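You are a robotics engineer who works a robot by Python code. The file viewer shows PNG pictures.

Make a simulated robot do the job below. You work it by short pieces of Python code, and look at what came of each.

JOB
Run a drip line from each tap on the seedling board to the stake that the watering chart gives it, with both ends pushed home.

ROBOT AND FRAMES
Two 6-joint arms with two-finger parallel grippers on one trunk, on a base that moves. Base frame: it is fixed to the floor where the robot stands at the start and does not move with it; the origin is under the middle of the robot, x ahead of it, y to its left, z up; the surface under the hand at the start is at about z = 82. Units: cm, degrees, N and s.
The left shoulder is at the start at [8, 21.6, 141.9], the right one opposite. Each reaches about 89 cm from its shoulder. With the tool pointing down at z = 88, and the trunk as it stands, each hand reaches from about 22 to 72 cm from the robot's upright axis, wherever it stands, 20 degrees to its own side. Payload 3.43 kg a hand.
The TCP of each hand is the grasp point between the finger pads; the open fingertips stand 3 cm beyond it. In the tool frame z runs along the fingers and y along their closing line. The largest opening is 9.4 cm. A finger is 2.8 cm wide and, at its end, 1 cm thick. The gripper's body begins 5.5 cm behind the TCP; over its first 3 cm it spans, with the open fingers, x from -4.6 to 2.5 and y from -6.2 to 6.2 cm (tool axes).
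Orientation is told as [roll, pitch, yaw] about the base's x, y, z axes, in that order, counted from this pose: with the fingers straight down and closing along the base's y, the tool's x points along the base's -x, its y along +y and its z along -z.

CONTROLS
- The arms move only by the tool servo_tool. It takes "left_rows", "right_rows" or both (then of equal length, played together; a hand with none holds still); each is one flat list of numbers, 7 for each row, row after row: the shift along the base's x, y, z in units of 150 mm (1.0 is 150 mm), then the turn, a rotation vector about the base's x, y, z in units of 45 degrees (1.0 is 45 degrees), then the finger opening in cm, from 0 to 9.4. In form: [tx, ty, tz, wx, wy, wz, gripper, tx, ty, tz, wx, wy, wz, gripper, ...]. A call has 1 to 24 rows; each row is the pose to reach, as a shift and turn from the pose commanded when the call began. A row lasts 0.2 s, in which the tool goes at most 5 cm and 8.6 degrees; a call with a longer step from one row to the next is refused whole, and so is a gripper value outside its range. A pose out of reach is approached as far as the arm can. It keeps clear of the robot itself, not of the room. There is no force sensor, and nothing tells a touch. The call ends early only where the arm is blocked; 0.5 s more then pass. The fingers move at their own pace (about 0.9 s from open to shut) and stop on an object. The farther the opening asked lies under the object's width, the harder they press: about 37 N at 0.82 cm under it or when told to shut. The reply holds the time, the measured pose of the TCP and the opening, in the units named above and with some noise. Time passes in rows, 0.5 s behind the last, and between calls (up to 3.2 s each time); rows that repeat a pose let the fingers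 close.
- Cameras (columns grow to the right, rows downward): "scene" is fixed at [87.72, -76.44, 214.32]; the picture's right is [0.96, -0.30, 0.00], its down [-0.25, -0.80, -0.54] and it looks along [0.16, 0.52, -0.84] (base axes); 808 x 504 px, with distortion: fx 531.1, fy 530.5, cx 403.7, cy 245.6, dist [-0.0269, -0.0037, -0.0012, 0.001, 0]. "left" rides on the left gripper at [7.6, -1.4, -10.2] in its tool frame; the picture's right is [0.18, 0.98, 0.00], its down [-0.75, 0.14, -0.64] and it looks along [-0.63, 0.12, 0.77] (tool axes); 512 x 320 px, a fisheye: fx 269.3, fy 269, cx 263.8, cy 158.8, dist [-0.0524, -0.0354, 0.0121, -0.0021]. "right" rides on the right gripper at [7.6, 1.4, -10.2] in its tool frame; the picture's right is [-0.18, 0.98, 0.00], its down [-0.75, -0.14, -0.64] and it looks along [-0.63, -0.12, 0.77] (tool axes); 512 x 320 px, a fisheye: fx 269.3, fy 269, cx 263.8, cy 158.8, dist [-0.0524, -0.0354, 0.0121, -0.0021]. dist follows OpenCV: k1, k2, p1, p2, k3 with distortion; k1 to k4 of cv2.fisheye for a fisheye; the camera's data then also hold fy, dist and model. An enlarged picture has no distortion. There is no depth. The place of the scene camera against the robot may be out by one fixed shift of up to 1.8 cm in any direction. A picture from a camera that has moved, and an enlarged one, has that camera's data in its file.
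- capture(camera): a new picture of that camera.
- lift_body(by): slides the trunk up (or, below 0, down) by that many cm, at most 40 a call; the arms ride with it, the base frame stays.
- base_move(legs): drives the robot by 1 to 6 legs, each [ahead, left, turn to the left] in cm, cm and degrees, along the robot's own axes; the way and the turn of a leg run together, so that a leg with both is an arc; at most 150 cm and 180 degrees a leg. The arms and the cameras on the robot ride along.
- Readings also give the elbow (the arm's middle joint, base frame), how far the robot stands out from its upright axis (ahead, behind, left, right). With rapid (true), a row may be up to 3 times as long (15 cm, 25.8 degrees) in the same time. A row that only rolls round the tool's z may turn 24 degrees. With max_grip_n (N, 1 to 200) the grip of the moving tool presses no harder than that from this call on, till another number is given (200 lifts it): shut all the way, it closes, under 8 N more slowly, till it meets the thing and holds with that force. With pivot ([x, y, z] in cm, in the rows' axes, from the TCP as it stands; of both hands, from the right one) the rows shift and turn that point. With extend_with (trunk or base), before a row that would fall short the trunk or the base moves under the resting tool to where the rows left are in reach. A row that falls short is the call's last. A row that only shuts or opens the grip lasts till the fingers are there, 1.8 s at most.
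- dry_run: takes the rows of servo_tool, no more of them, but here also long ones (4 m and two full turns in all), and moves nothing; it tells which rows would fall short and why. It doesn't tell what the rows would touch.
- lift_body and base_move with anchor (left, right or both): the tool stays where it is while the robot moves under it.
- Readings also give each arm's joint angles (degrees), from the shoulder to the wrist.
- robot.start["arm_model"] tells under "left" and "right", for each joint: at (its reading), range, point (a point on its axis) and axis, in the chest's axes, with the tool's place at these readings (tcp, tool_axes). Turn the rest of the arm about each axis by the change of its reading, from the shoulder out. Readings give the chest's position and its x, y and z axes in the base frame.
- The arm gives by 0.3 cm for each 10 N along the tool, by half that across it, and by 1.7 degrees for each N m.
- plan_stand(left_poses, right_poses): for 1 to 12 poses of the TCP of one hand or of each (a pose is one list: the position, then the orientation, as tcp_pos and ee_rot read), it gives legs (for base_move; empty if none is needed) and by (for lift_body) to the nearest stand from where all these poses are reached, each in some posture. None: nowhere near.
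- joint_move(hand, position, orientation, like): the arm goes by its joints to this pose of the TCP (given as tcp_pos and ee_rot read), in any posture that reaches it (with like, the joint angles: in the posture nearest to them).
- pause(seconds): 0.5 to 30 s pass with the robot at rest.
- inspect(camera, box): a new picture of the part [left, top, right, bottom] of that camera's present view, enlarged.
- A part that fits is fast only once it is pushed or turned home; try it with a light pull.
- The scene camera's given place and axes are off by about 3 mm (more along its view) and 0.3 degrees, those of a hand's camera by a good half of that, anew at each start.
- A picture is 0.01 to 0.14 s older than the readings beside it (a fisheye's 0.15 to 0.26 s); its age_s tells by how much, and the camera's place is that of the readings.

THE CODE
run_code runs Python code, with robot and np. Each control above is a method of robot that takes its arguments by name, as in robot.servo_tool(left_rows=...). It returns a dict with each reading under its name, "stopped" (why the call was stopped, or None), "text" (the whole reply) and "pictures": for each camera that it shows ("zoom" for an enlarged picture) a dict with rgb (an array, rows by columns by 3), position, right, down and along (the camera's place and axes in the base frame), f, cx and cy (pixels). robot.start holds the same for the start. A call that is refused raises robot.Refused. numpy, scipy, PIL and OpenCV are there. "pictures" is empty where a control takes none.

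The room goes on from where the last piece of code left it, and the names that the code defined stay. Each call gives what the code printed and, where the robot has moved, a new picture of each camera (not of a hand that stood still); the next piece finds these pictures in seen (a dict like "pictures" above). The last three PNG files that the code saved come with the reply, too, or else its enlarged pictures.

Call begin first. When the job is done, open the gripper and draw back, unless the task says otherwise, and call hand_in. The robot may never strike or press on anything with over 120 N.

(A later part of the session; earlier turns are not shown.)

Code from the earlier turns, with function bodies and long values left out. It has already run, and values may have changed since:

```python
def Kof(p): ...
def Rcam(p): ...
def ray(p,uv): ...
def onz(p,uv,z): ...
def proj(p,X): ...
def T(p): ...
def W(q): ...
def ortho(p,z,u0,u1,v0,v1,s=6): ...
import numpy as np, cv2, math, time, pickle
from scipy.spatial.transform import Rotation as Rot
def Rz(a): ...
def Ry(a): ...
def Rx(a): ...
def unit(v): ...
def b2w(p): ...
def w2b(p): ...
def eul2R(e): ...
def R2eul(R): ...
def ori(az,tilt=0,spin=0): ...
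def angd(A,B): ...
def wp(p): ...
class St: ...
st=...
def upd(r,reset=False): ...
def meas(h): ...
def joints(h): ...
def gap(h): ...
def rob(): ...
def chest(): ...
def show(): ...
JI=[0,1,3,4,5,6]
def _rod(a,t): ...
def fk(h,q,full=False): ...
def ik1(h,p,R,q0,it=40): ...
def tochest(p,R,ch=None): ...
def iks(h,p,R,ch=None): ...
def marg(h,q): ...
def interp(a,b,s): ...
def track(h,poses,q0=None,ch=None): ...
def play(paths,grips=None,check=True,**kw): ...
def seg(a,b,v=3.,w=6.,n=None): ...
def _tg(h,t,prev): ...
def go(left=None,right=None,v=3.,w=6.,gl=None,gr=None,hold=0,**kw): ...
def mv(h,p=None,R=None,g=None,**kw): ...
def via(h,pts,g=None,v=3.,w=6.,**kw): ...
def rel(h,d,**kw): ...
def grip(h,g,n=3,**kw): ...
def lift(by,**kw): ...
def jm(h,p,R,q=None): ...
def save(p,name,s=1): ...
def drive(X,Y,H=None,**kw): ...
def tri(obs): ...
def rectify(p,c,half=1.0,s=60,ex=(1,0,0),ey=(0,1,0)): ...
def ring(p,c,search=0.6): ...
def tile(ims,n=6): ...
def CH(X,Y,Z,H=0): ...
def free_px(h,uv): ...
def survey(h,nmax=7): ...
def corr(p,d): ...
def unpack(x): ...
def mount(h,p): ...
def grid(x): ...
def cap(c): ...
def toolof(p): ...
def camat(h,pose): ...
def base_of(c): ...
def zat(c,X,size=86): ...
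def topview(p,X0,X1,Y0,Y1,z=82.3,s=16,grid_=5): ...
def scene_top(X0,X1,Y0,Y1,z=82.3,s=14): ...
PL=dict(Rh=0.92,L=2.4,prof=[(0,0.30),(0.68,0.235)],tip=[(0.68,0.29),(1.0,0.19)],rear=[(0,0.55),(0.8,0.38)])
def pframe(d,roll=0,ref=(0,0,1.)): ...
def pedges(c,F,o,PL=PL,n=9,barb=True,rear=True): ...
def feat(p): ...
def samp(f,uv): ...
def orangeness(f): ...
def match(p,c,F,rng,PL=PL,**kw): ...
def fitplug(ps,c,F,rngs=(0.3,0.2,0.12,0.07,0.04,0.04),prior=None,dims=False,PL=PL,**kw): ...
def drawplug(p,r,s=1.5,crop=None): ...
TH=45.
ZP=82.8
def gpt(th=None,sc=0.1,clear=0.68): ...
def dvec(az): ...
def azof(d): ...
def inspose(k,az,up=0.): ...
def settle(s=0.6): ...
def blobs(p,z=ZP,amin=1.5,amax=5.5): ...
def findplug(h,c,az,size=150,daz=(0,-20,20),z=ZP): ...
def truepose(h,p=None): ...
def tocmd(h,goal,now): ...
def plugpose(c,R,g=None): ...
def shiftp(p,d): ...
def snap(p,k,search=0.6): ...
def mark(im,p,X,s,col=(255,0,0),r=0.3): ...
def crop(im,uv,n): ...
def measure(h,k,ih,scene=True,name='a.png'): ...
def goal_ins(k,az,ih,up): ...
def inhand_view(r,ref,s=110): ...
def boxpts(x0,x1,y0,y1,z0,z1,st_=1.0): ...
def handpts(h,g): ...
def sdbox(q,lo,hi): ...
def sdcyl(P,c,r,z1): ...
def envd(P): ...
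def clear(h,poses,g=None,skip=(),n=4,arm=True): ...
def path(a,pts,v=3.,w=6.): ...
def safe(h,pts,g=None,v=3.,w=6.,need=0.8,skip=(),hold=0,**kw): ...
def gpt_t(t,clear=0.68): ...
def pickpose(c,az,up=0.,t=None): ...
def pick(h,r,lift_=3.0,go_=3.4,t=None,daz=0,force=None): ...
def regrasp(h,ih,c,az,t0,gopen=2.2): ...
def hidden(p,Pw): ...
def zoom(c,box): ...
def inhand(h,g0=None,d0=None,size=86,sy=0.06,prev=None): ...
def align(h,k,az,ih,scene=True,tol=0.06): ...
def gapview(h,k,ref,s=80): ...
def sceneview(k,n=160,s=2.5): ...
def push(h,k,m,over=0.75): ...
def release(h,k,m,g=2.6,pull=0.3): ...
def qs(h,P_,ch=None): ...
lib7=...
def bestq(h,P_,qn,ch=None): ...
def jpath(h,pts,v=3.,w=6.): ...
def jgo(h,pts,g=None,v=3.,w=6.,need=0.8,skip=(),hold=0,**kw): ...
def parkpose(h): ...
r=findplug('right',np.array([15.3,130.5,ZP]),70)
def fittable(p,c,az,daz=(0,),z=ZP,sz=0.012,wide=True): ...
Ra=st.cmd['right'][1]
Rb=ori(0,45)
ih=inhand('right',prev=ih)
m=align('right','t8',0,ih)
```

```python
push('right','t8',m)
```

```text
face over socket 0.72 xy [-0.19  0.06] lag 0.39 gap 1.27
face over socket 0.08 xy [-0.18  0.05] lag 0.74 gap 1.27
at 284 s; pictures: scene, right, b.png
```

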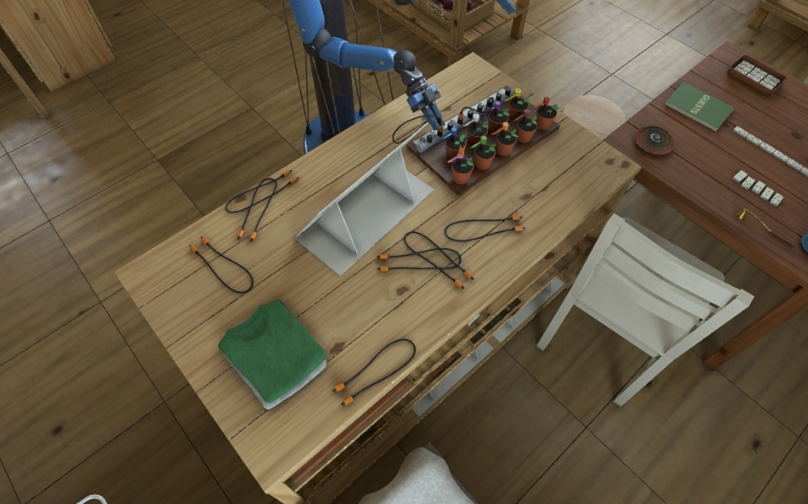

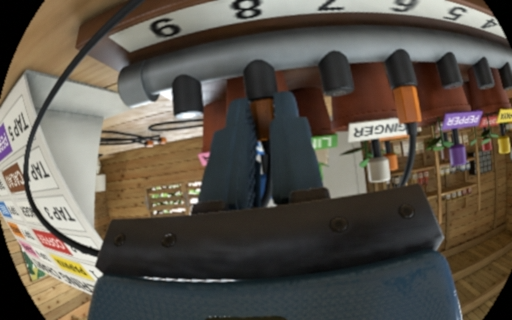

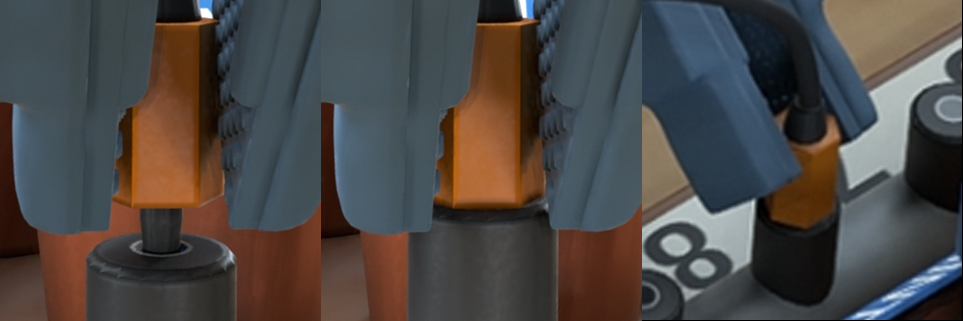

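```python
release('right','t8',m,g=2.8)
R=st.cmd['right'][1]; rel('right',-R[:,2]*5,v=1.5); rel('right',[-3,3,6]); settle(0.5)
save(scene_top(0,30,85,125,s=18),'b.png')
```

```text
face over socket -0.01 xy [-0.23  0.06] lag 0.13 gap 1.27
face over socket -0.03 xy [-0.14  0.1 ] lag -0.12 gap 1.27
face over socket -0.24 xy [-0.12  0.04] lag 0.00 gap 2.76
at 292 s; pictures: scene, right, a.png, b.png
```

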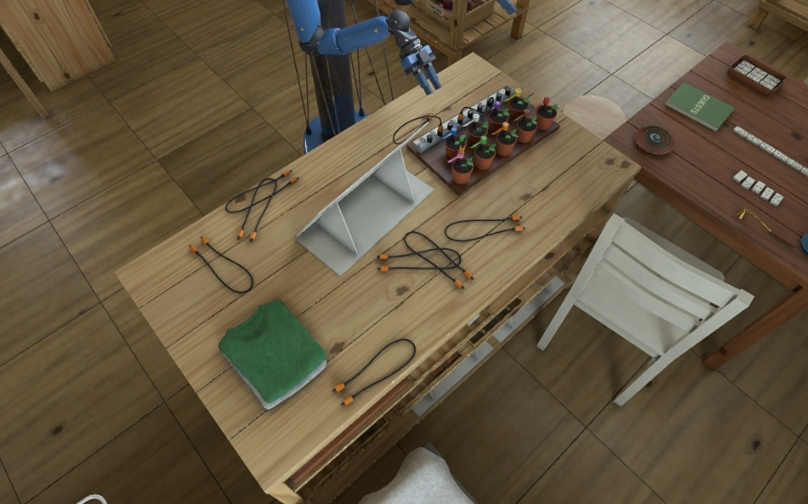

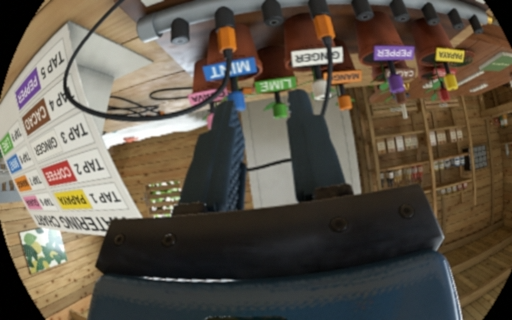

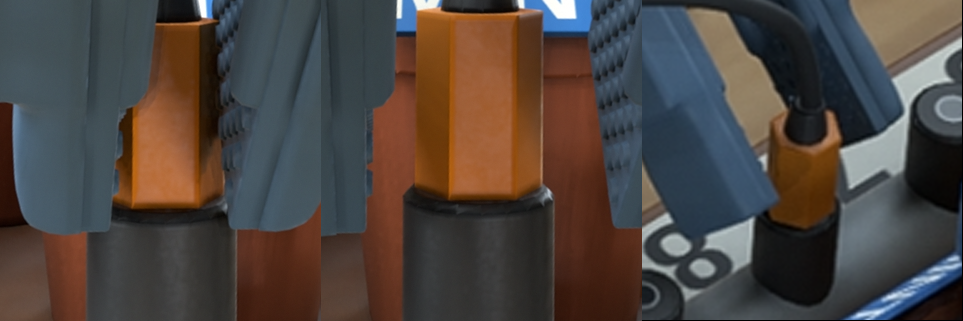

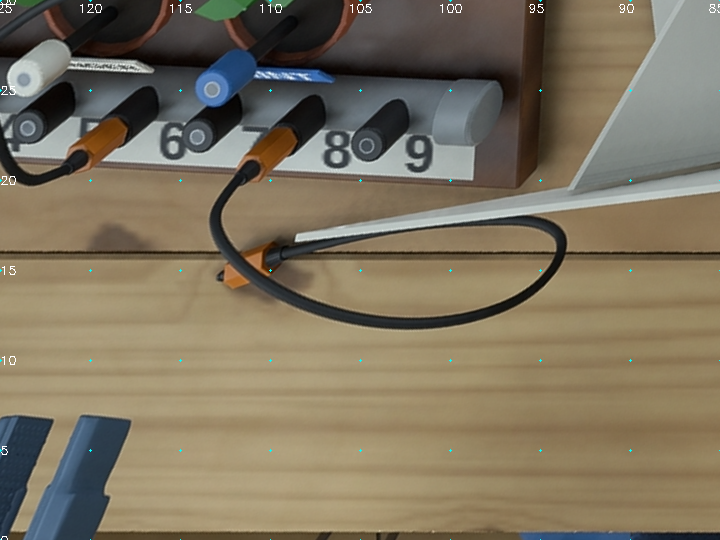

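```python
c=np.array([15.3,110.8,ZP])
print(clear('right',pickpose(c,105),3.2),qs('right',pickpose(c,105)))
jgo('right',[([12,111,97],ori(50,35,100)),pickpose(c+[-2,0,0],95,8),pickpose(c,105,3.5)],g=3.4,hold=2); settle()
r=findplug('right',c,115); save(drawplug(r['p'],r,1),'a.png'); save(zoom('scene',[350,70,550,196]),'b.png')
```

```text
[('finger', 'table', 0.12, 0), ('finger', 'board', 1.96, 0), ('body', 'board', 2.42, 0), ('body', 'pipe', 2.87, 0)] [[-6, 16, 73, 45, -95, 83]]
plug [ 15.83 110.58  82.71] az 110.1 dz -0.0 q 0.66
at 300 s; pictures: scene, right, a.png, b.png
```

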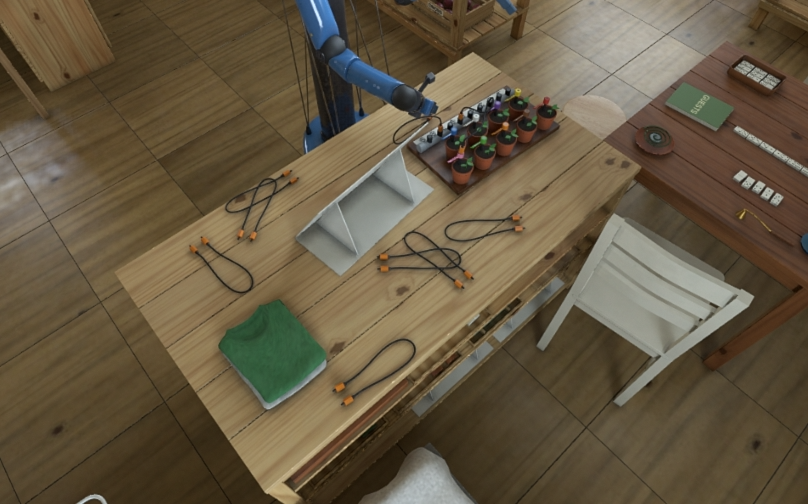

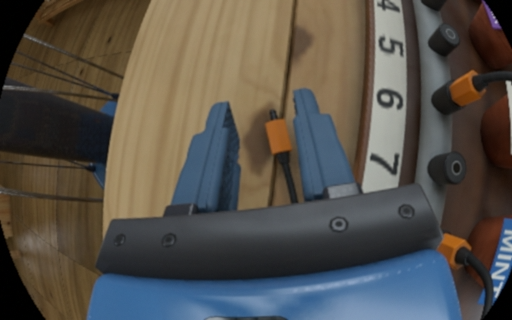

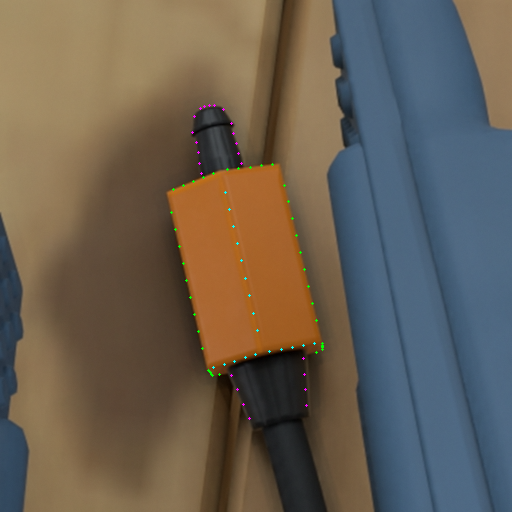

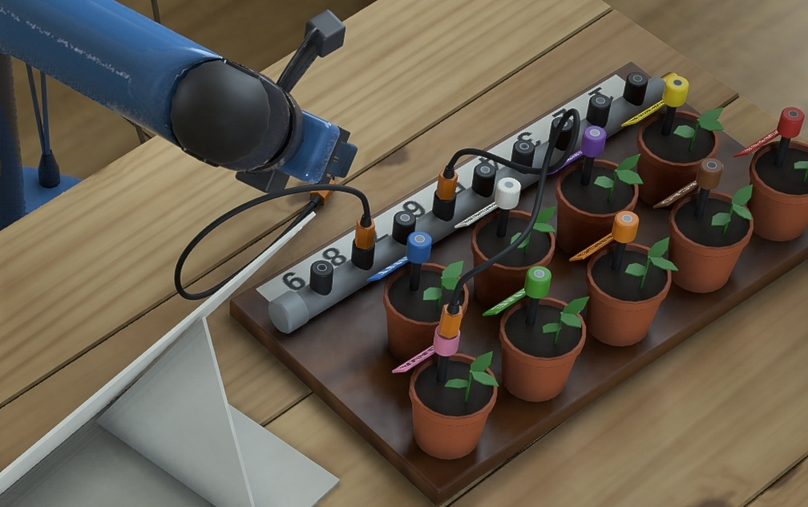

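```python
def inhand(h,g0=None,d0=None,size=86,sy=0.06,prev=None,sth=0.012):
    t=math.radians(TH); g0=gpt() if g0 is None else g0; d0=np.array([math.sin(t),0,math.cos(t)]) if d0 is None else d0
    if prev is not None: g0=prev['g']; d0=prev['Ft'][:,2]
    tp,tR=meas(h); p=zat(h,tp+tR@(g0+0.4*d0),size); tp,tR=toolof(p); nn=tR@np.array([d0[2],0,-d0[0]])
    pr=lambda c,F:[((c-tp)@tR[:,1]-0.03)/sy,(F[:,2]@tR[:,1])/0.05,(F[:,2]@nn)/sth,((c-tp-tR@g0)@nn)/0.08]
    hyp=[(tR@g0,pframe(tR@d0,ro,tR[:,1]),(0.3,0.2,0.12,0.07,0.04,0.04)) for ro in (0,20,40)]
    if prev is not None: hyp.append((tR@g0,tR@prev['Ft'],(0.1,0.07,0.04,0.04)))
    r=max([fitplug([p],tp+c,F,rg,pr) for c,F,rg in hyp],key=lambda r:r['q'])
    r['p']=p; r['g']=tR.T@(r['c']-tp); r['Ft']=tR.T@r['F']; d=r['Ft'][:,2]
    print('in hand',r['g'],'theta',round(math.degrees(math.atan2(d[0],d[2])),1),'side',round(math.degrees(math.asin(d[1])),1),'q',round(r['q'],2),'gap',gap(h)); return r
r['c'][2]=ZP
ih=pick('right',r,daz=-5,go_=3.0)
Ra=st.cmd['right'][1]; Rb=ori(-10,45)
jgo('right',[plugpose([14,112,94],Ra),plugpose([19,107,100],Rb),plugpose([27,105,100],Rb),inspose('blue',-10,3.2)],v=2,w=5); settle(1)
ih=inhand('right',prev=ih); save(drawplug(ih['p'],ih,1),'a.png')
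save(zoom('scene',[350,60,550,186]),'b.png')
```

```text
up 0.9 plug [ 15.78 110.57  82.8 ] 110.2 q 0.58 in tool [-1.17 -0.05  3.4 ] z cam/reading 86.03 86.1
up 0.0 plug [ 15.8  110.45  82.8 ] 110.2 q 0.47 in tool [-0.51 -0.03  3.01] z cam/reading 85.29 85.3
in hand [-0.24  0.09  2.72] theta 42.5 side 2.1 q 0.57 gap 1.45
in hand [-0.43  0.04  3.13] theta 45.8 side 1.8 q 0.57 gap 1.44
at 315 s; pictures: scene, right, a.png, b.png
```

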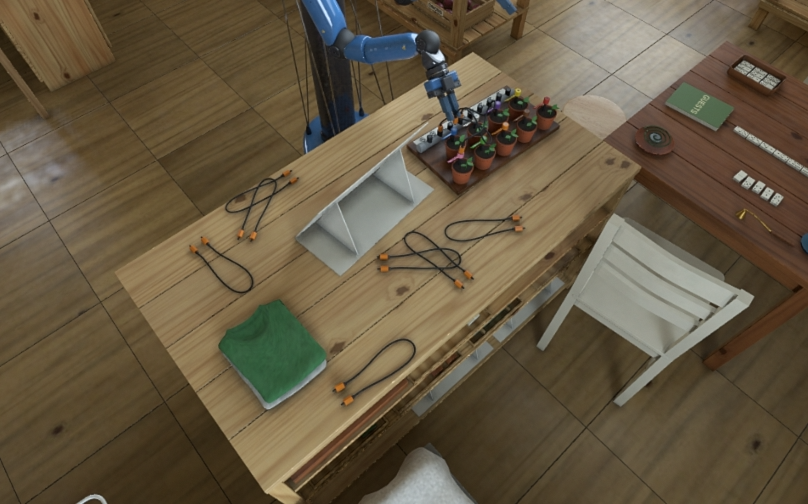

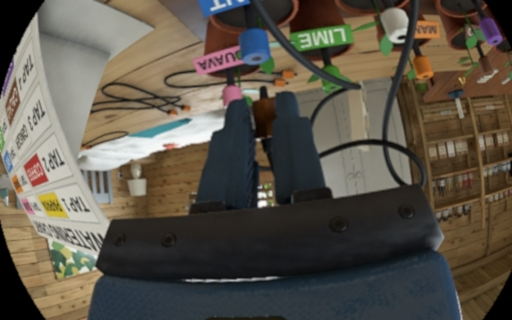

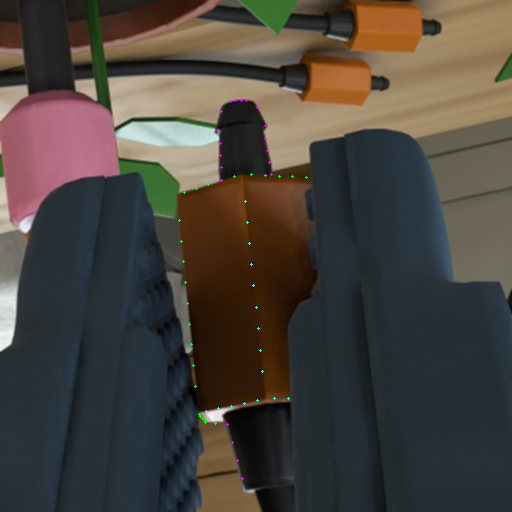

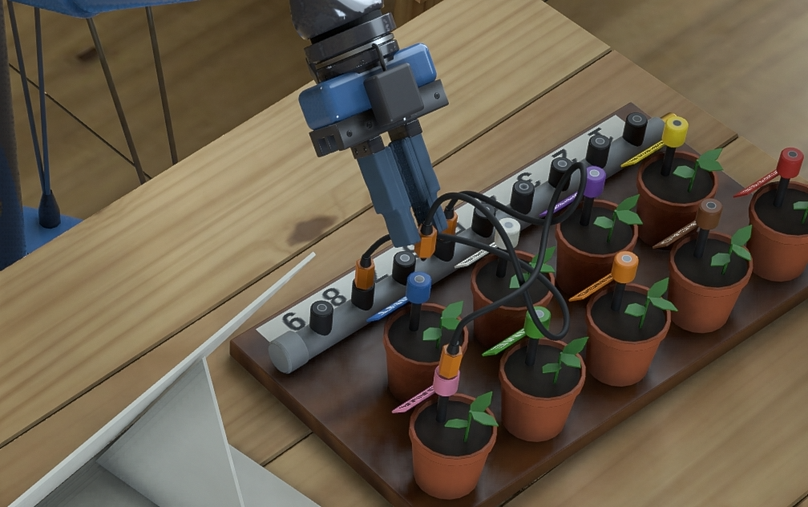

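```python
jgo('right',[plugpose([24,105,101],ori(-15,45)),plugpose([19,109,101],ori(-55,45))],v=1.5,w=4); settle(0.5)
save(zoom('scene',[350,60,550,186]),'a.png'); print(joints('right'))
```

```text
[ -43.3   23.2    0.    93.7  -50.3 -113.9   75.3]
at 320 s; pictures: scene, right, a.png
```

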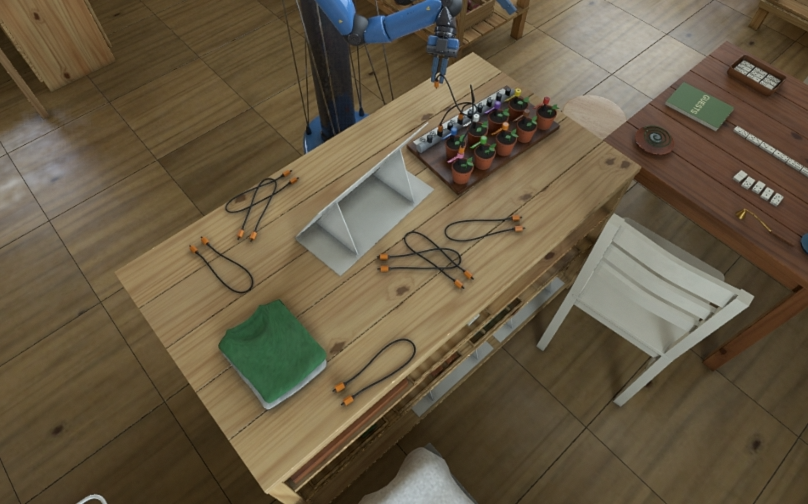

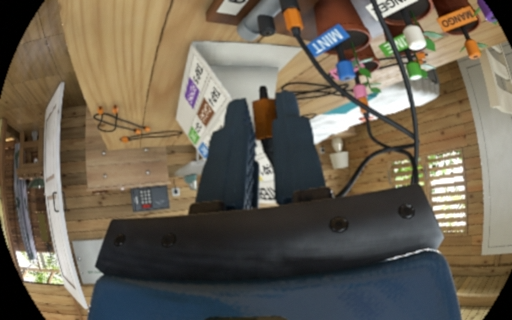

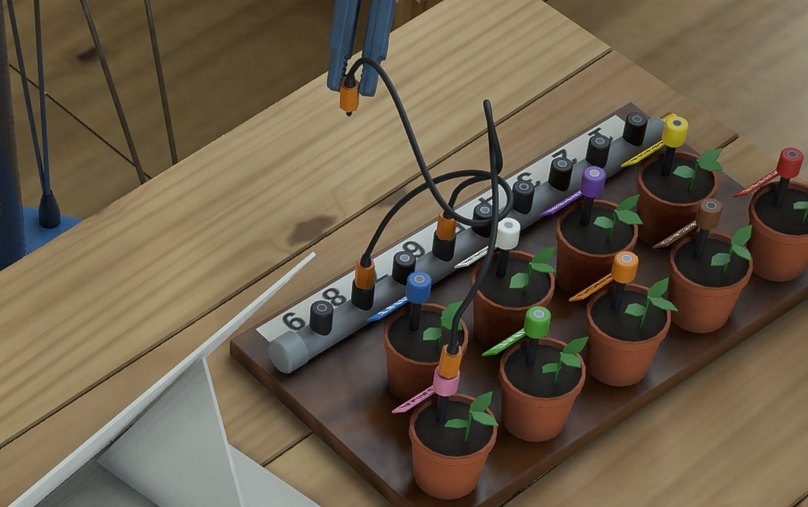

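```python
jgo('right',[plugpose([22,101,101],ori(-35,45)),plugpose([29,100.5,100],ori(-30,45)),inspose('blue',-30,3.0)],v=1.5,w=4); settle(0.7)
ih=inhand('right',prev=ih)
m=align('right','blue',-30,ih)
save(zoom('scene',[350,60,550,186]),'b.png')
```

```text
in hand [-0.43  0.03  3.16] theta 48.0 side 1.3 q 0.57 gap 1.44
hand: tip-socket [-0.19  0.13  0.42] lean [-0.3  0.3] q 0.6 g [-0.44  0.03  3.16] ring 0.32 shift [-0.04 -0.11  0.09]
scene: along hand view -0.1 across [0.01 0.01 0.  ] q 0.34 ring off [-0.  0.] 0.9
hand: tip-socket [ 0.08 -0.14  0.4 ] lean [-0.4  0.3] q 0.66 g [-0.44  0.03  3.16] ring 0.3 shift [-0.23 -0.24 -0.16]
scene: along hand view -0.12 across [0.02 0.03 0.  ] q 0.43 ring off [ 0.01 -0.01] 0.87
hand: tip-socket [0.   0.09 0.36] lean [-0.4  0.3] q 0.59 g [-0.44  0.03  3.17] ring 0.27 shift [-0.12 -0.17  0.01]
scene: along hand view 0.05 across [ 0.  0. -0.] q 0.44 ring off [ 0.02 -0.02] 0.8
offset [0.03 0.07 0.36]
at 331 s; pictures: scene, right, a.png, b.png
```

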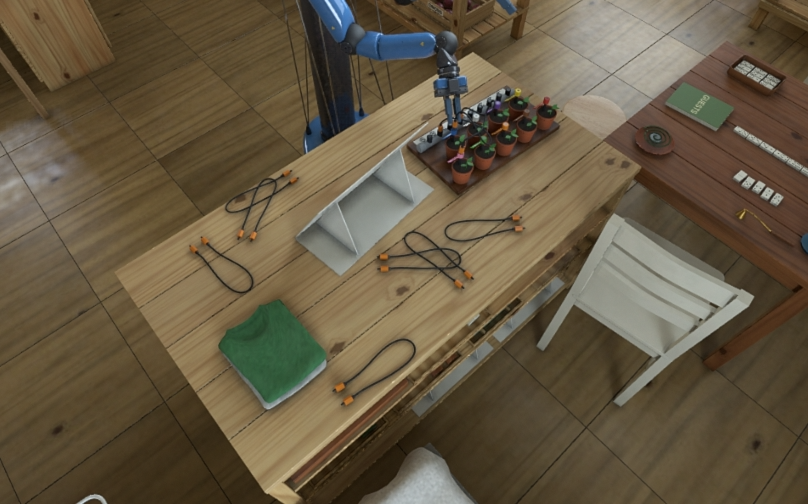

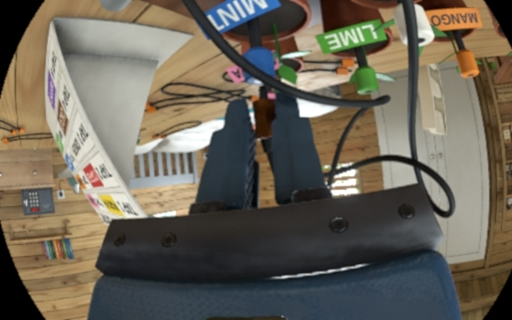

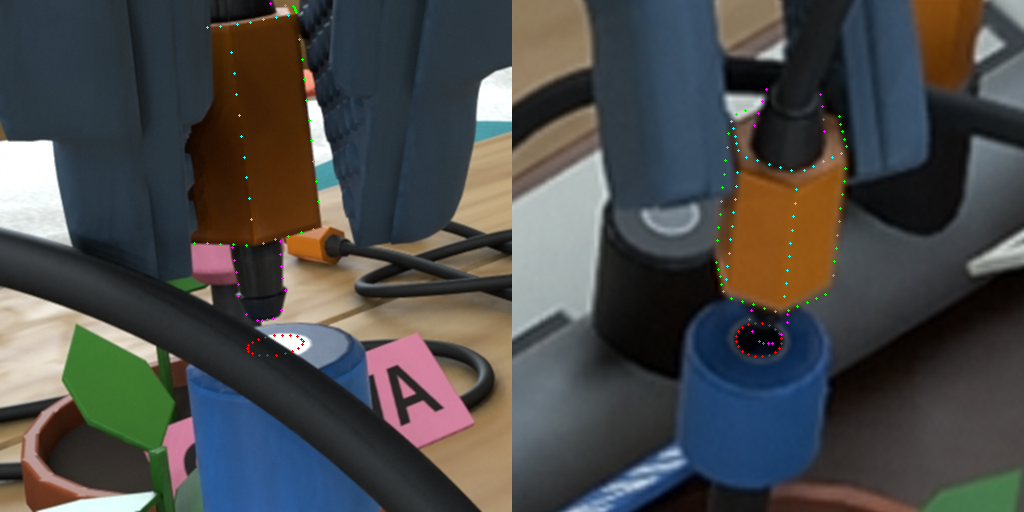

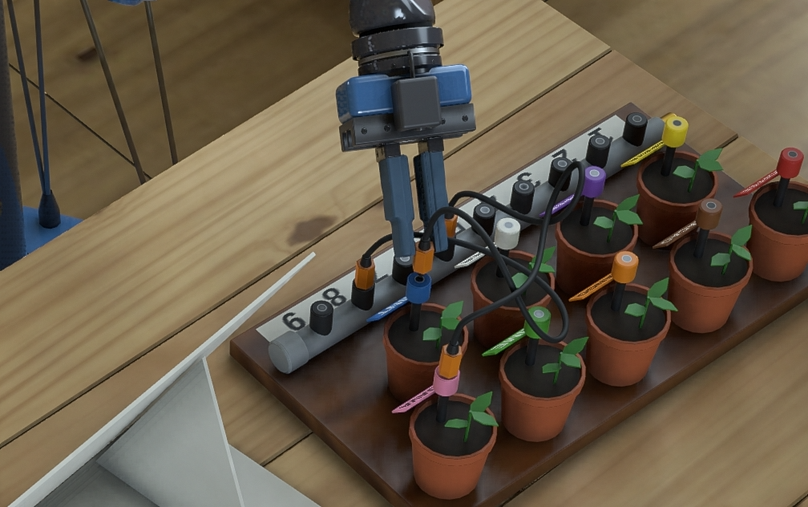

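```python
push('right','blue',m)
```

```text
face over socket 0.65 xy [0.09 0.04] lag 0.22 gap 1.44
face over socket -0.10 xy [0.03 0.13] lag 0.73 gap 1.44
at 339 s; pictures: scene, right, b.png
```

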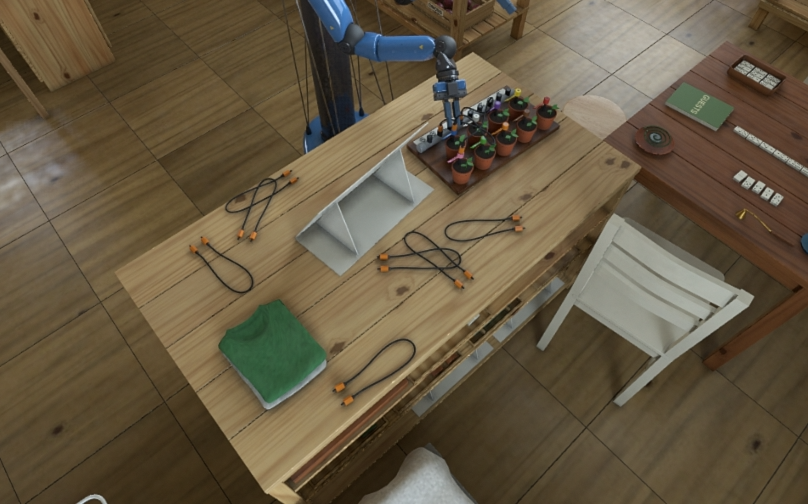

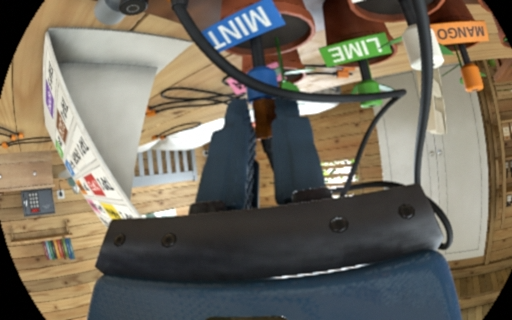

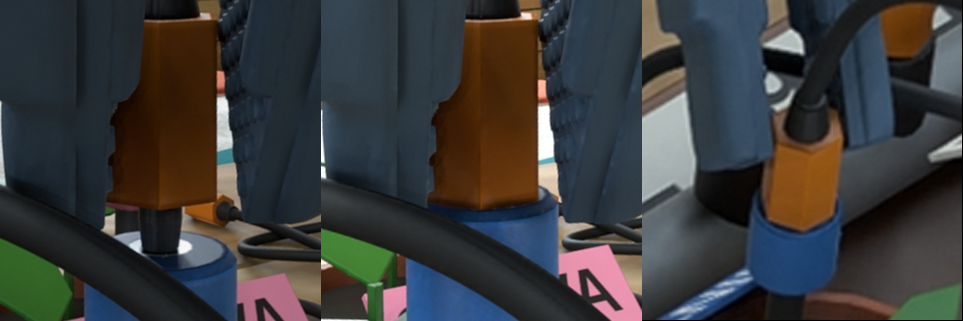

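```python
release('right','blue',m,g=2.8)
R=st.cmd['right'][1]; rel('right',-R[:,2]*6,v=1.5); 
jgo('right',[([18,104,106],ori(-5,38))],g=8); settle(1)
A1=zoom('right',[150,0,390,200]); A2=zoom('scene',[415,85,525,175])
save(np.hstack([np.rot90(A1['rgb'],2)[:507],A2['rgb'][:507,100:720]]),'b.png')
```

```text
face over socket 0.04 xy [0.02 0.15] lag 0.12 gap 1.44
face over socket 0.16 xy [-0.01 -0.05] lag -0.16 gap 1.45
face over socket -0.19 xy [ 0.15 -0.13] lag 0.09 gap 2.85
at 348 s; pictures: scene, right, a.png, b.png
```

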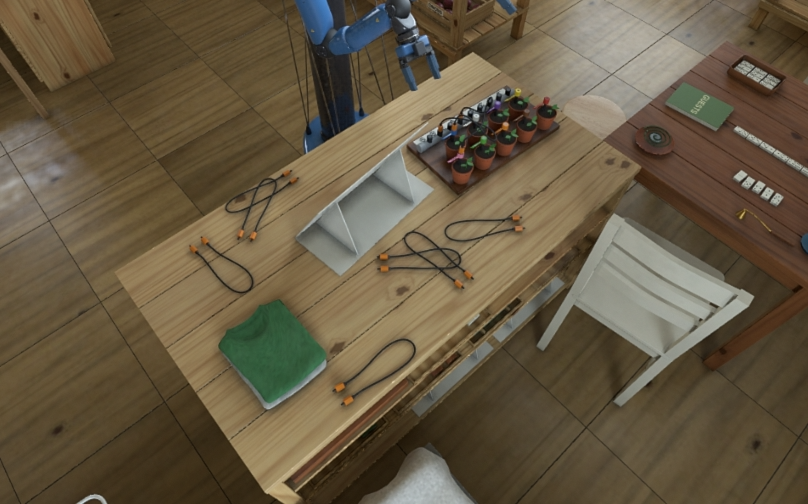

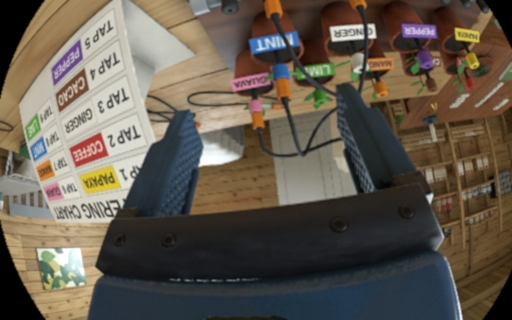

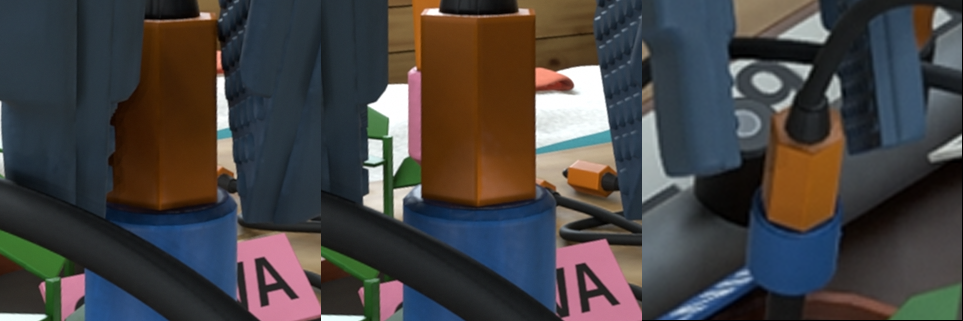

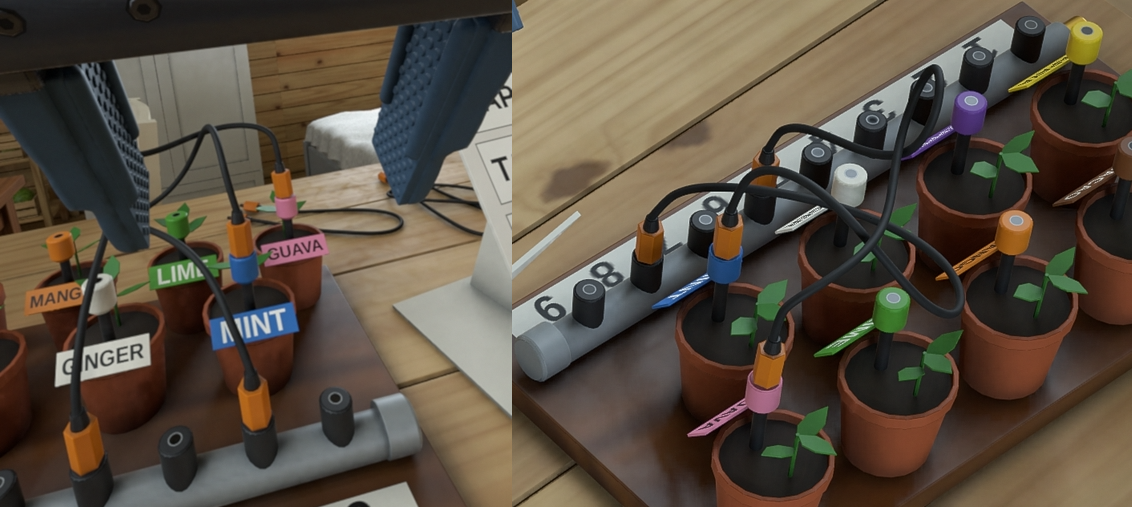

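```python
save(scene_top(42,80,52,108,s=16),'a.png'); save(scene_top(-3,36,14,66,s=16),'b.png')
lib8=r'''
def armclear(h,poses,q0=None,ch=None,n=3):
    c,C=chest() if ch is None else ch; q=joints(h)[JI] if q0 is None else q0; out={}
    if isinstance(poses,tuple): poses=[poses]
    for i,(p,R) in enumerate(poses):
        q,ok=ik1(h,*tochest(p,R,(c,C)),q); pt=c+fk(h,q,True)[3]@C.T
        for nm,a,b,r in (('upper',pt[1],pt[2],6.2),('fore1',pt[2],pt[3],5.5),('fore2',pt[3],pt[4],4.8)):
            for k,d in envd(np.linspace(a,b,14)).items():
                m=float(d.min())-r
                if m<out.get((nm,k),(99,))[0]: out[(nm,k)]=(m,i)
    return [(a,b,round(m,2),i) for (a,b),(m,i) in sorted(out.items(),key=lambda x:x[1][0])[:n]]
def jgo(h,pts,g=None,v=3.,w=6.,need=0.8,skip=(),hold=0,**kw):
    pts=[(np.array(p,float),R) for p,R in pts]; P=jpath(h,pts,v,w); c=clear(h,P,max(gap(h),g or 0),skip)
    if c[0][2]<need: raise RuntimeError('too close: %s of %d'%(c,len(P)))
    c=armclear(h,P)
    if c[0][2]<1.0: raise RuntimeError('arm too close: %s of %d'%(c,len(P)))
    return play({h:P+[P[-1]]*hold},{} if g is None else {h:g},**kw)
def grabpose(c,az,t,up=0.,clear_=0.66):
    """plain table grasp, camera under the hand"""
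    R=ori(az,t,0); return np.array(c,float)-R@(gpt_t(t,clear_)*[-1,1,1])+[0,0,up],R
'''
exec(lib8)
cH=np.array([64.3,100.3,ZP])
for stance in ((-30,100,-90),(-30,112,-90),(-30,120,-90)):
  for zc in (122,130):
    for az,t in ((25,35),(35,30),(35,40),(45,30)):
        ch=CH(stance[0],stance[1],zc,stance[2]); P_=grabpose(cH,az,t); s=[q for q in iks('left',*P_,ch) if q[4]<0]
        if s: print(stance,zc,az,t,np.round(s[0]).astype(int),armclear('left',P_,s[0],ch,2),clear('left',P_,4,skip=[('finger','table')],n=2))
```

```text
(-30, 100, -90) 122 25 35 [ 93  47  54 -14 -68  24] [('fore1', 'chart', -0.45, 0), ('fore2', 'chart', -0.4, 0)] [('cam', 'pinkpot', 4.7, 0), ('cam', 'board', 5.17, 0)]
(-30, 100, -90) 122 35 30 [ 92  55  41 -17 -70  36] [('fore1', 'chart', -1.28, 0), ('fore2', 'chart', -1.05, 0)] [('cam', 'table', 6.84, 0), ('body', 'table', 6.95, 0)]
(-30, 100, -90) 122 35 40 [ 90  46  53 -24 -67  38] [('fore2', 'chart', -2.63, 0), ('fore1', 'chart', -2.28, 0)] [('cam', 'table', 4.49, 0), ('cam', 'board', 5.84, 0)]
(-30, 100, -90) 122 45 30 [ 90  59  31 -22 -69  49] [('fore1', 'chart', -2.39, 0), ('fore2', 'chart', -2.22, 0)] [('cam', 'table', 6.84, 0), ('body', 'table', 6.95, 0)]
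(-30, 100, -90) 130 25 35 [ 93  48  37 -16 -53  28] [('fore1', 'chart', -0.43, 0), ('fore2', 'chart', -0.4, 0)] [('cam', 'pinkpot', 4.7, 0), ('cam', 'board', 5.17, 0)]
(-30, 100, -90) 130 35 40 [ 90  49  34 -28 -52  47] [('fore2', 'chart', -2.62, 0), ('fore1', 'chart', -2.26, 0)] [('cam', 'table', 4.49, 0), ('cam', 'board', 5.84, 0)]
(-30, 112, -90) 122 25 35 [ 81  48  51 -20 -70  36] [('fore2', 'pink+', -1.66, 0), ('fore1', 'blue+', 0.0, 0)] [('cam', 'pinkpot', 4.7, 0), ('cam', 'board', 5.17, 0)]
(-30, 112, -90) 122 35 30 [ 81  57  35 -22 -71  47] [('fore2', 'pink+', 0.54, 0), ('fore2', 'chart', 1.76, 0)] [('cam', 'table', 6.84, 0), ('body', 'table', 6.95, 0)]
(-30, 112, -90) 122 35 40 [ 79  49  47 -30 -69  50] [('fore2', 'pink+', -0.42, 0), ('fore2', 'chart', -0.22, 0)] [('cam', 'table', 4.49, 0), ('cam', 'board', 5.84, 0)]
(-30, 112, -90) 130 25 35 [ 81  51  31 -23 -54  43] [('fore2', 'pink+', 1.52, 0), ('fore2', 'chart', 2.07, 0)] [('cam', 'pinkpot', 4.7, 0), ('cam', 'board', 5.17, 0)]
(-30, 112, -90) 130 35 40 [ 79  56  18 -37 -51  64] [('fore2', 'chart', -0.18, 0), ('fore1', 'chart', 1.61, 0)] [('cam', 'table', 4.49, 0), ('cam', 'board', 5.84, 0)]
(-30, 120, -90) 122 25 35 [ 74  53  41 -24 -69  44] [('fore1', 'blue+', -1.52, 0), ('fore2', 'pink+', -1.12, 0)] [('cam', 'pinkpot', 4.7, 0), ('cam', 'board', 5.17, 0)]
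(-30, 120, -90) 122 35 40 [ 72  56  33 -34 -67  61] [('fore2', 'pink+', -0.52, 0), ('fore1', 'blue+', 0.36, 0)] [('cam', 'table', 4.49, 0), ('cam', 'board', 5.84, 0)]
at 348 s; pictures: a.png, b.png
```

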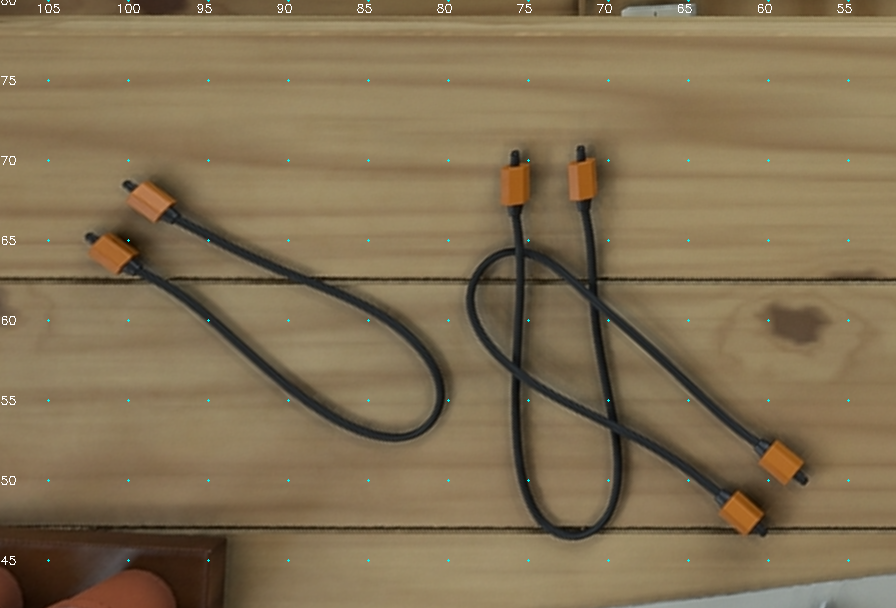

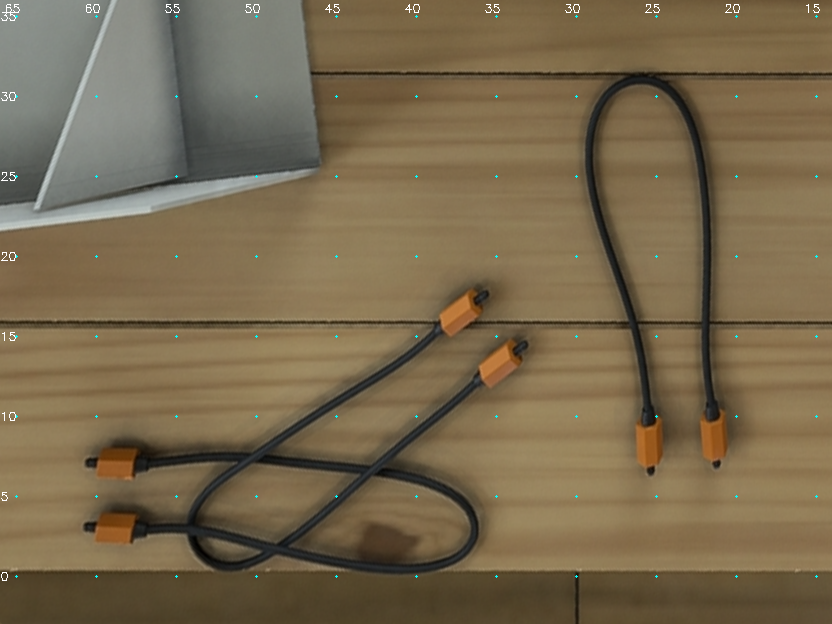

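```python
cH=np.array([64.4,100.7,ZP]); out=[]
for Yb in (108,112,116,120,124):
  for zc in (126,130,134):
    ch=CH(-29.5,Yb,zc,-90)
    for az,t in ((20,30),(25,35),(25,42),(32,30),(32,36),(20,42),(20,48)):
        P_=grabpose(cH,az,t); q,ok=ik1('left',*tochest(*P_,ch),[80,50,35,-22,-55,43])
        if ok and q[2]>20: a=armclear('left',P_,q,ch,2); out.append((a[0][2],Yb,zc,az,t,np.round(q).astype(int).tolist(),a))
for o in sorted(out,key=lambda o:-o[0])[:8]: print(o)
```

```text
(2.73, 116, 126, 32, 30, [78, 60, 22, -23, -62, 51], [('fore2', 'pink+', 2.73, 0), ('fore2', 'chart', 3.34, 0)])
(2.61, 112, 130, 20, 30, [83, 54, 28, -16, -55, 33], [('fore2', 'pink+', 2.61, 0), ('fore2', 'chart', 3.94, 0)])
(2.3, 108, 130, 20, 30, [87, 52, 31, -14, -56, 28], [('fore2', 'pink+', 2.3, 0), ('fore2', 'chart', 3.09, 0)])
(1.75, 112, 126, 32, 30, [82, 56, 31, -21, -65, 46], [('fore2', 'pink+', 1.75, 0), ('fore2', 'chart', 2.44, 0)])
(1.74, 120, 126, 20, 30, [76, 56, 30, -18, -62, 39], [('fore2', 'pink+', 1.74, 0), ('fore1', 'blue+', 1.75, 0)])
(1.57, 116, 130, 25, 35, [78, 52, 29, -25, -55, 47], [('fore2', 'pink+', 1.57, 0), ('fore2', 'chart', 3.15, 0)])
(1.53, 124, 126, 25, 35, [71, 60, 21, -28, -58, 54], [('fore2', 'pink+', 1.53, 0), ('fore1', 'blue+', 2.62, 0)])
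(1.5, 108, 126, 32, 30, [85, 54, 35, -19, -65, 41], [('fore2', 'pink+', 1.5, 0), ('fore2', 'chart', 1.5, 0)])
at 348 s; pictures: none, as the robot has not moved
```

```python
jgo('right',[([14,95,108],ori(-10,48)),parkpose('right')])
lift(149.5-chest()[0][2]); 
drive(-43,114); drive(-43,114,-90); settle(1); upd(st.r,True)
print(meas('left')[0],joints('left'))
jgo('left',[([8,88,125],ori(-35,50)),([15,108,128],ori(0,50))])
drive(-29.5,114,-90); settle(3); upd(st.r,True); show()
```

```text
[ -4.71  68.2  121.56] [ 24.   -3.7   0.  141.6   1.7 -85.9  -1.3]
Traceback (most recent call last):
  File "code67", line 6, in <module>
    jgo('left',[([8,88,125],ori(-35,50)),([15,108,128],ori(0,50))])
    ~~~^^^^^^^^^^^^^^^^^^^^^^^^^^^^^^^^^^^^^^^^^^^^^^^^^^^^^^^^^^^^
RuntimeError: no IK for left [  8.  88. 125.]
at 360 s; pictures: scene, right, left
```

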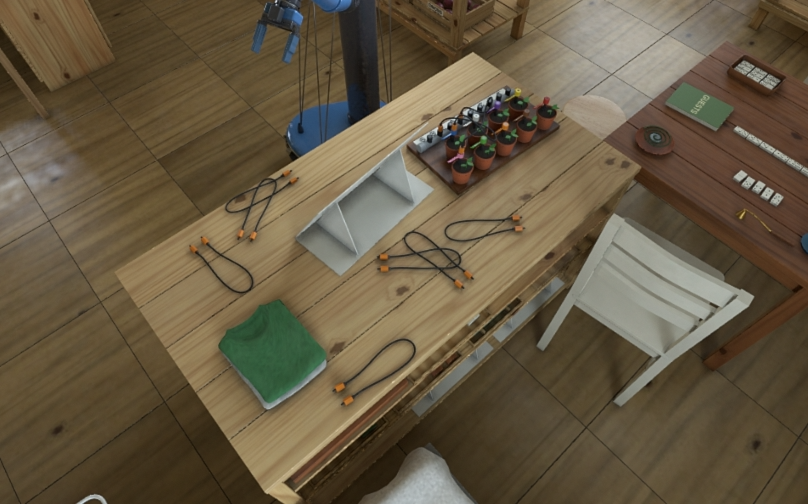

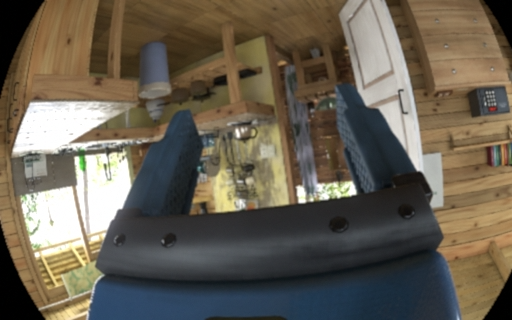

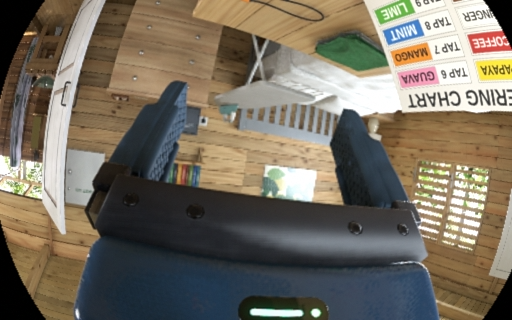

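```python
jgo('left',[([15,80,125],ori(-35,50)),([24,104,126],ori(0,50))])
drive(-29.5,114,-90); settle(3); upd(st.r,True); show()
```

```text
t 369.0 robot [-29.83 114.02 -89.4 ] chest [-29.61 113.94 149.61] stopped None
  left [ 37.64 103.89 126.  ] z [ 0.77 -0.   -0.64] x [-0.64  0.   -0.77] gap 8.95 q [ 85.2   9.7   0.  137.6  -3.2 -97.3   2.2] err [0. 0. 0.] 0.0
  right [-67.28  67.69 121.6 ] z [-0.29 -0.73 -0.62] x [ 0.23  0.57 -0.79] gap 8.01 q [ 24.3  -4.1   0.  141.9   1.8 -85.9  -1.5] err [0. 0. 0.] 0.0
at 369 s; pictures: scene, right, left
```

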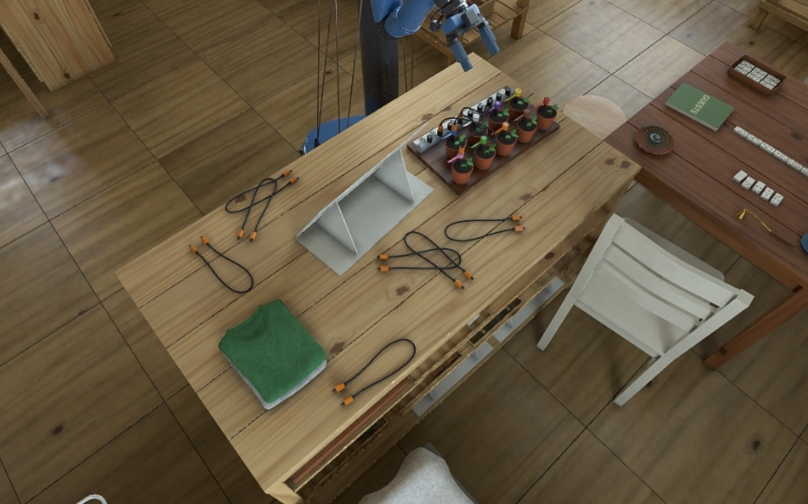

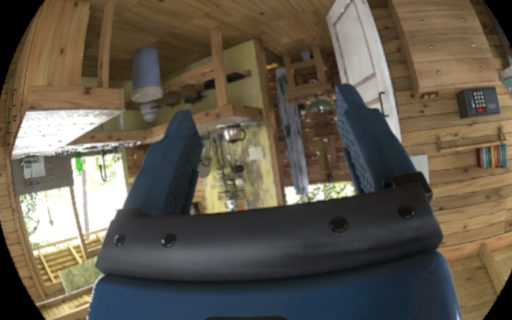

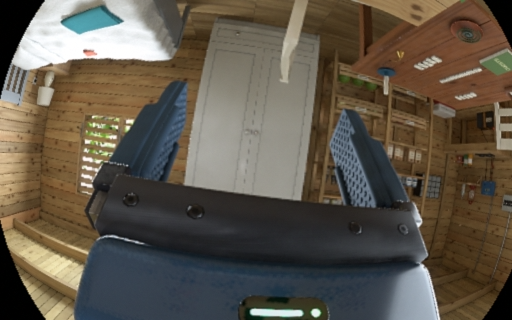

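```python
z=zat('scene',cH,84); r=fittable(z,cH,57,(0,-10,10)); cH=r['c']; azH=azof(r['F'][:,2]); print(cH,azH,r['q'])
P_=grabpose(cH,27,30,21.6); print(qs('left',P_))
jgo('left',[([55,101,122],ori(15,42)),P_],g=3.8); 
q=joints('left')[JI]; c,C=chest()
print(armclear('left',grabpose(cH,27,30),q,(c-[0,0,21.6],C)))
lift(-15.6); settle(1.5); upd(st.r,True); show()
r=findplug('left',cH,azH,daz=(0,)); save(drawplug(r['p'],r,1),'a.png'); save(zoom('scene',[380,70,600,240]),'b.png')
```

```text
[ 64.37 100.6   82.8 ] 54.29262521892264 0.7679021821651204
[[80, 57, 25, -20, -59, 44]]
[('fore2', 'pink+', 2.58, 0), ('fore2', 'chart', 3.43, 0), ('fore1', 'blue+', 3.96, 0)]
t 376.1 robot [-29.83 114.02 -89.4 ] chest [-29.77 113.82 134.02] stopped None
  left [ 63.52 100.41  91.32] z [ 0.45  0.23 -0.87] x [-0.77 -0.39 -0.5 ] gap 3.77 q [ 79.9  57.1   0.   24.5 -20.6 -58.4  43.8] err [0. 0. 0.] 0.0
  right [-67.14  67.42 105.79] z [-0.29 -0.73 -0.62] x [ 0.23  0.57 -0.79] gap 8.01 q [ 24.3  -4.1   0.  141.9   1.8 -85.9  -1.4] err [0. 0. 0.] 0.0
plug [ 64.34 100.59  82.75] az 53.7 dz 0.01 q 0.69
at 376 s; pictures: scene, right, left, a.png, b.png
```

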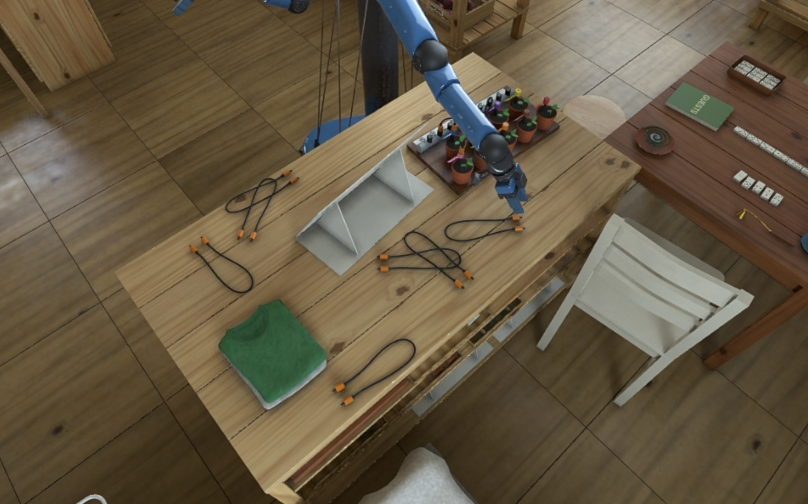

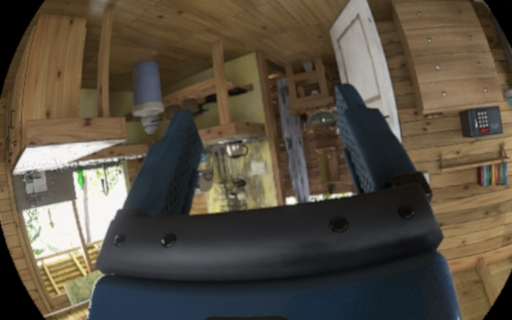

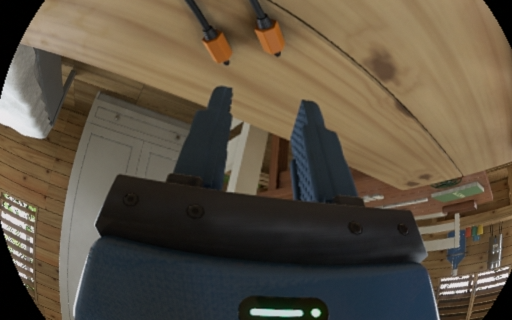

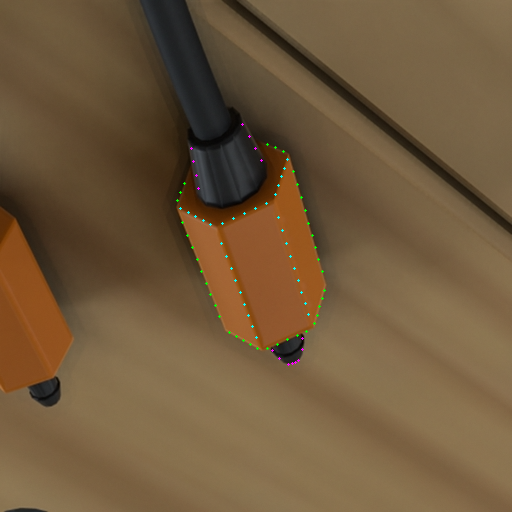

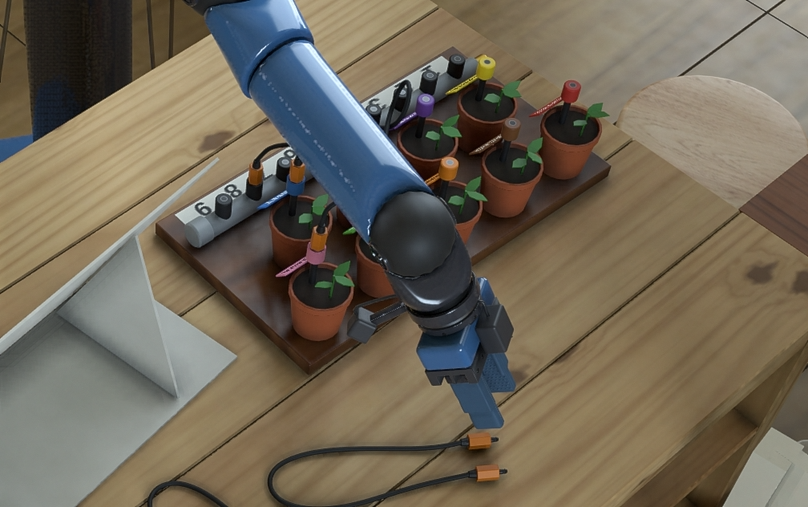

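```python
lift(-5.0); settle(1.5); upd(st.r,True)
r=findplug('left',cH,azH,daz=(0,)); r['c'][2]=ZP
now=truepose('left',r['p']); print(now[0],grabpose(r['c'],27,30)[0])
mv('left',*tocmd('left',grabpose(r['c'],28,30,0.05),now),v=1,hold=2); settle(0.5)
save(zoom('scene',[420,110,580,250]),'a.png')
grip('left',0,n=1); settle(0.5); print('gap',gap('left'))
lift(12); settle(1); upd(st.r,True); print('gap',gap('left'))
save(zoom('scene',[380,70,600,260]),'b.png')
```

```text
plug [ 64.25 100.55  82.8 ] az 52.9 dz -0.02 q 0.63
[ 63.45 100.29  86.3 ] [ 63.46 100.14  85.44]
Traceback (most recent call last):
  File "code70", line 5, in <module>
    mv('left',*tocmd('left',grabpose(r['c'],28,30,0.05),now),v=1,hold=2); settle(0.5)
    ~~^^^^^^^^^^^^^^^^^^^^^^^^^^^^^^^^^^^^^^^^^^^^^^^^^^^^^^^^^^^^^^^^^^
RuntimeError: IK fails for left at row 0 of 3 q=[ 79.53  63.64   8.97 -23.36 -50.51  49.17]
at 379 s; pictures: scene, right, left, 582_zoom.png, 583_zoom.png
```

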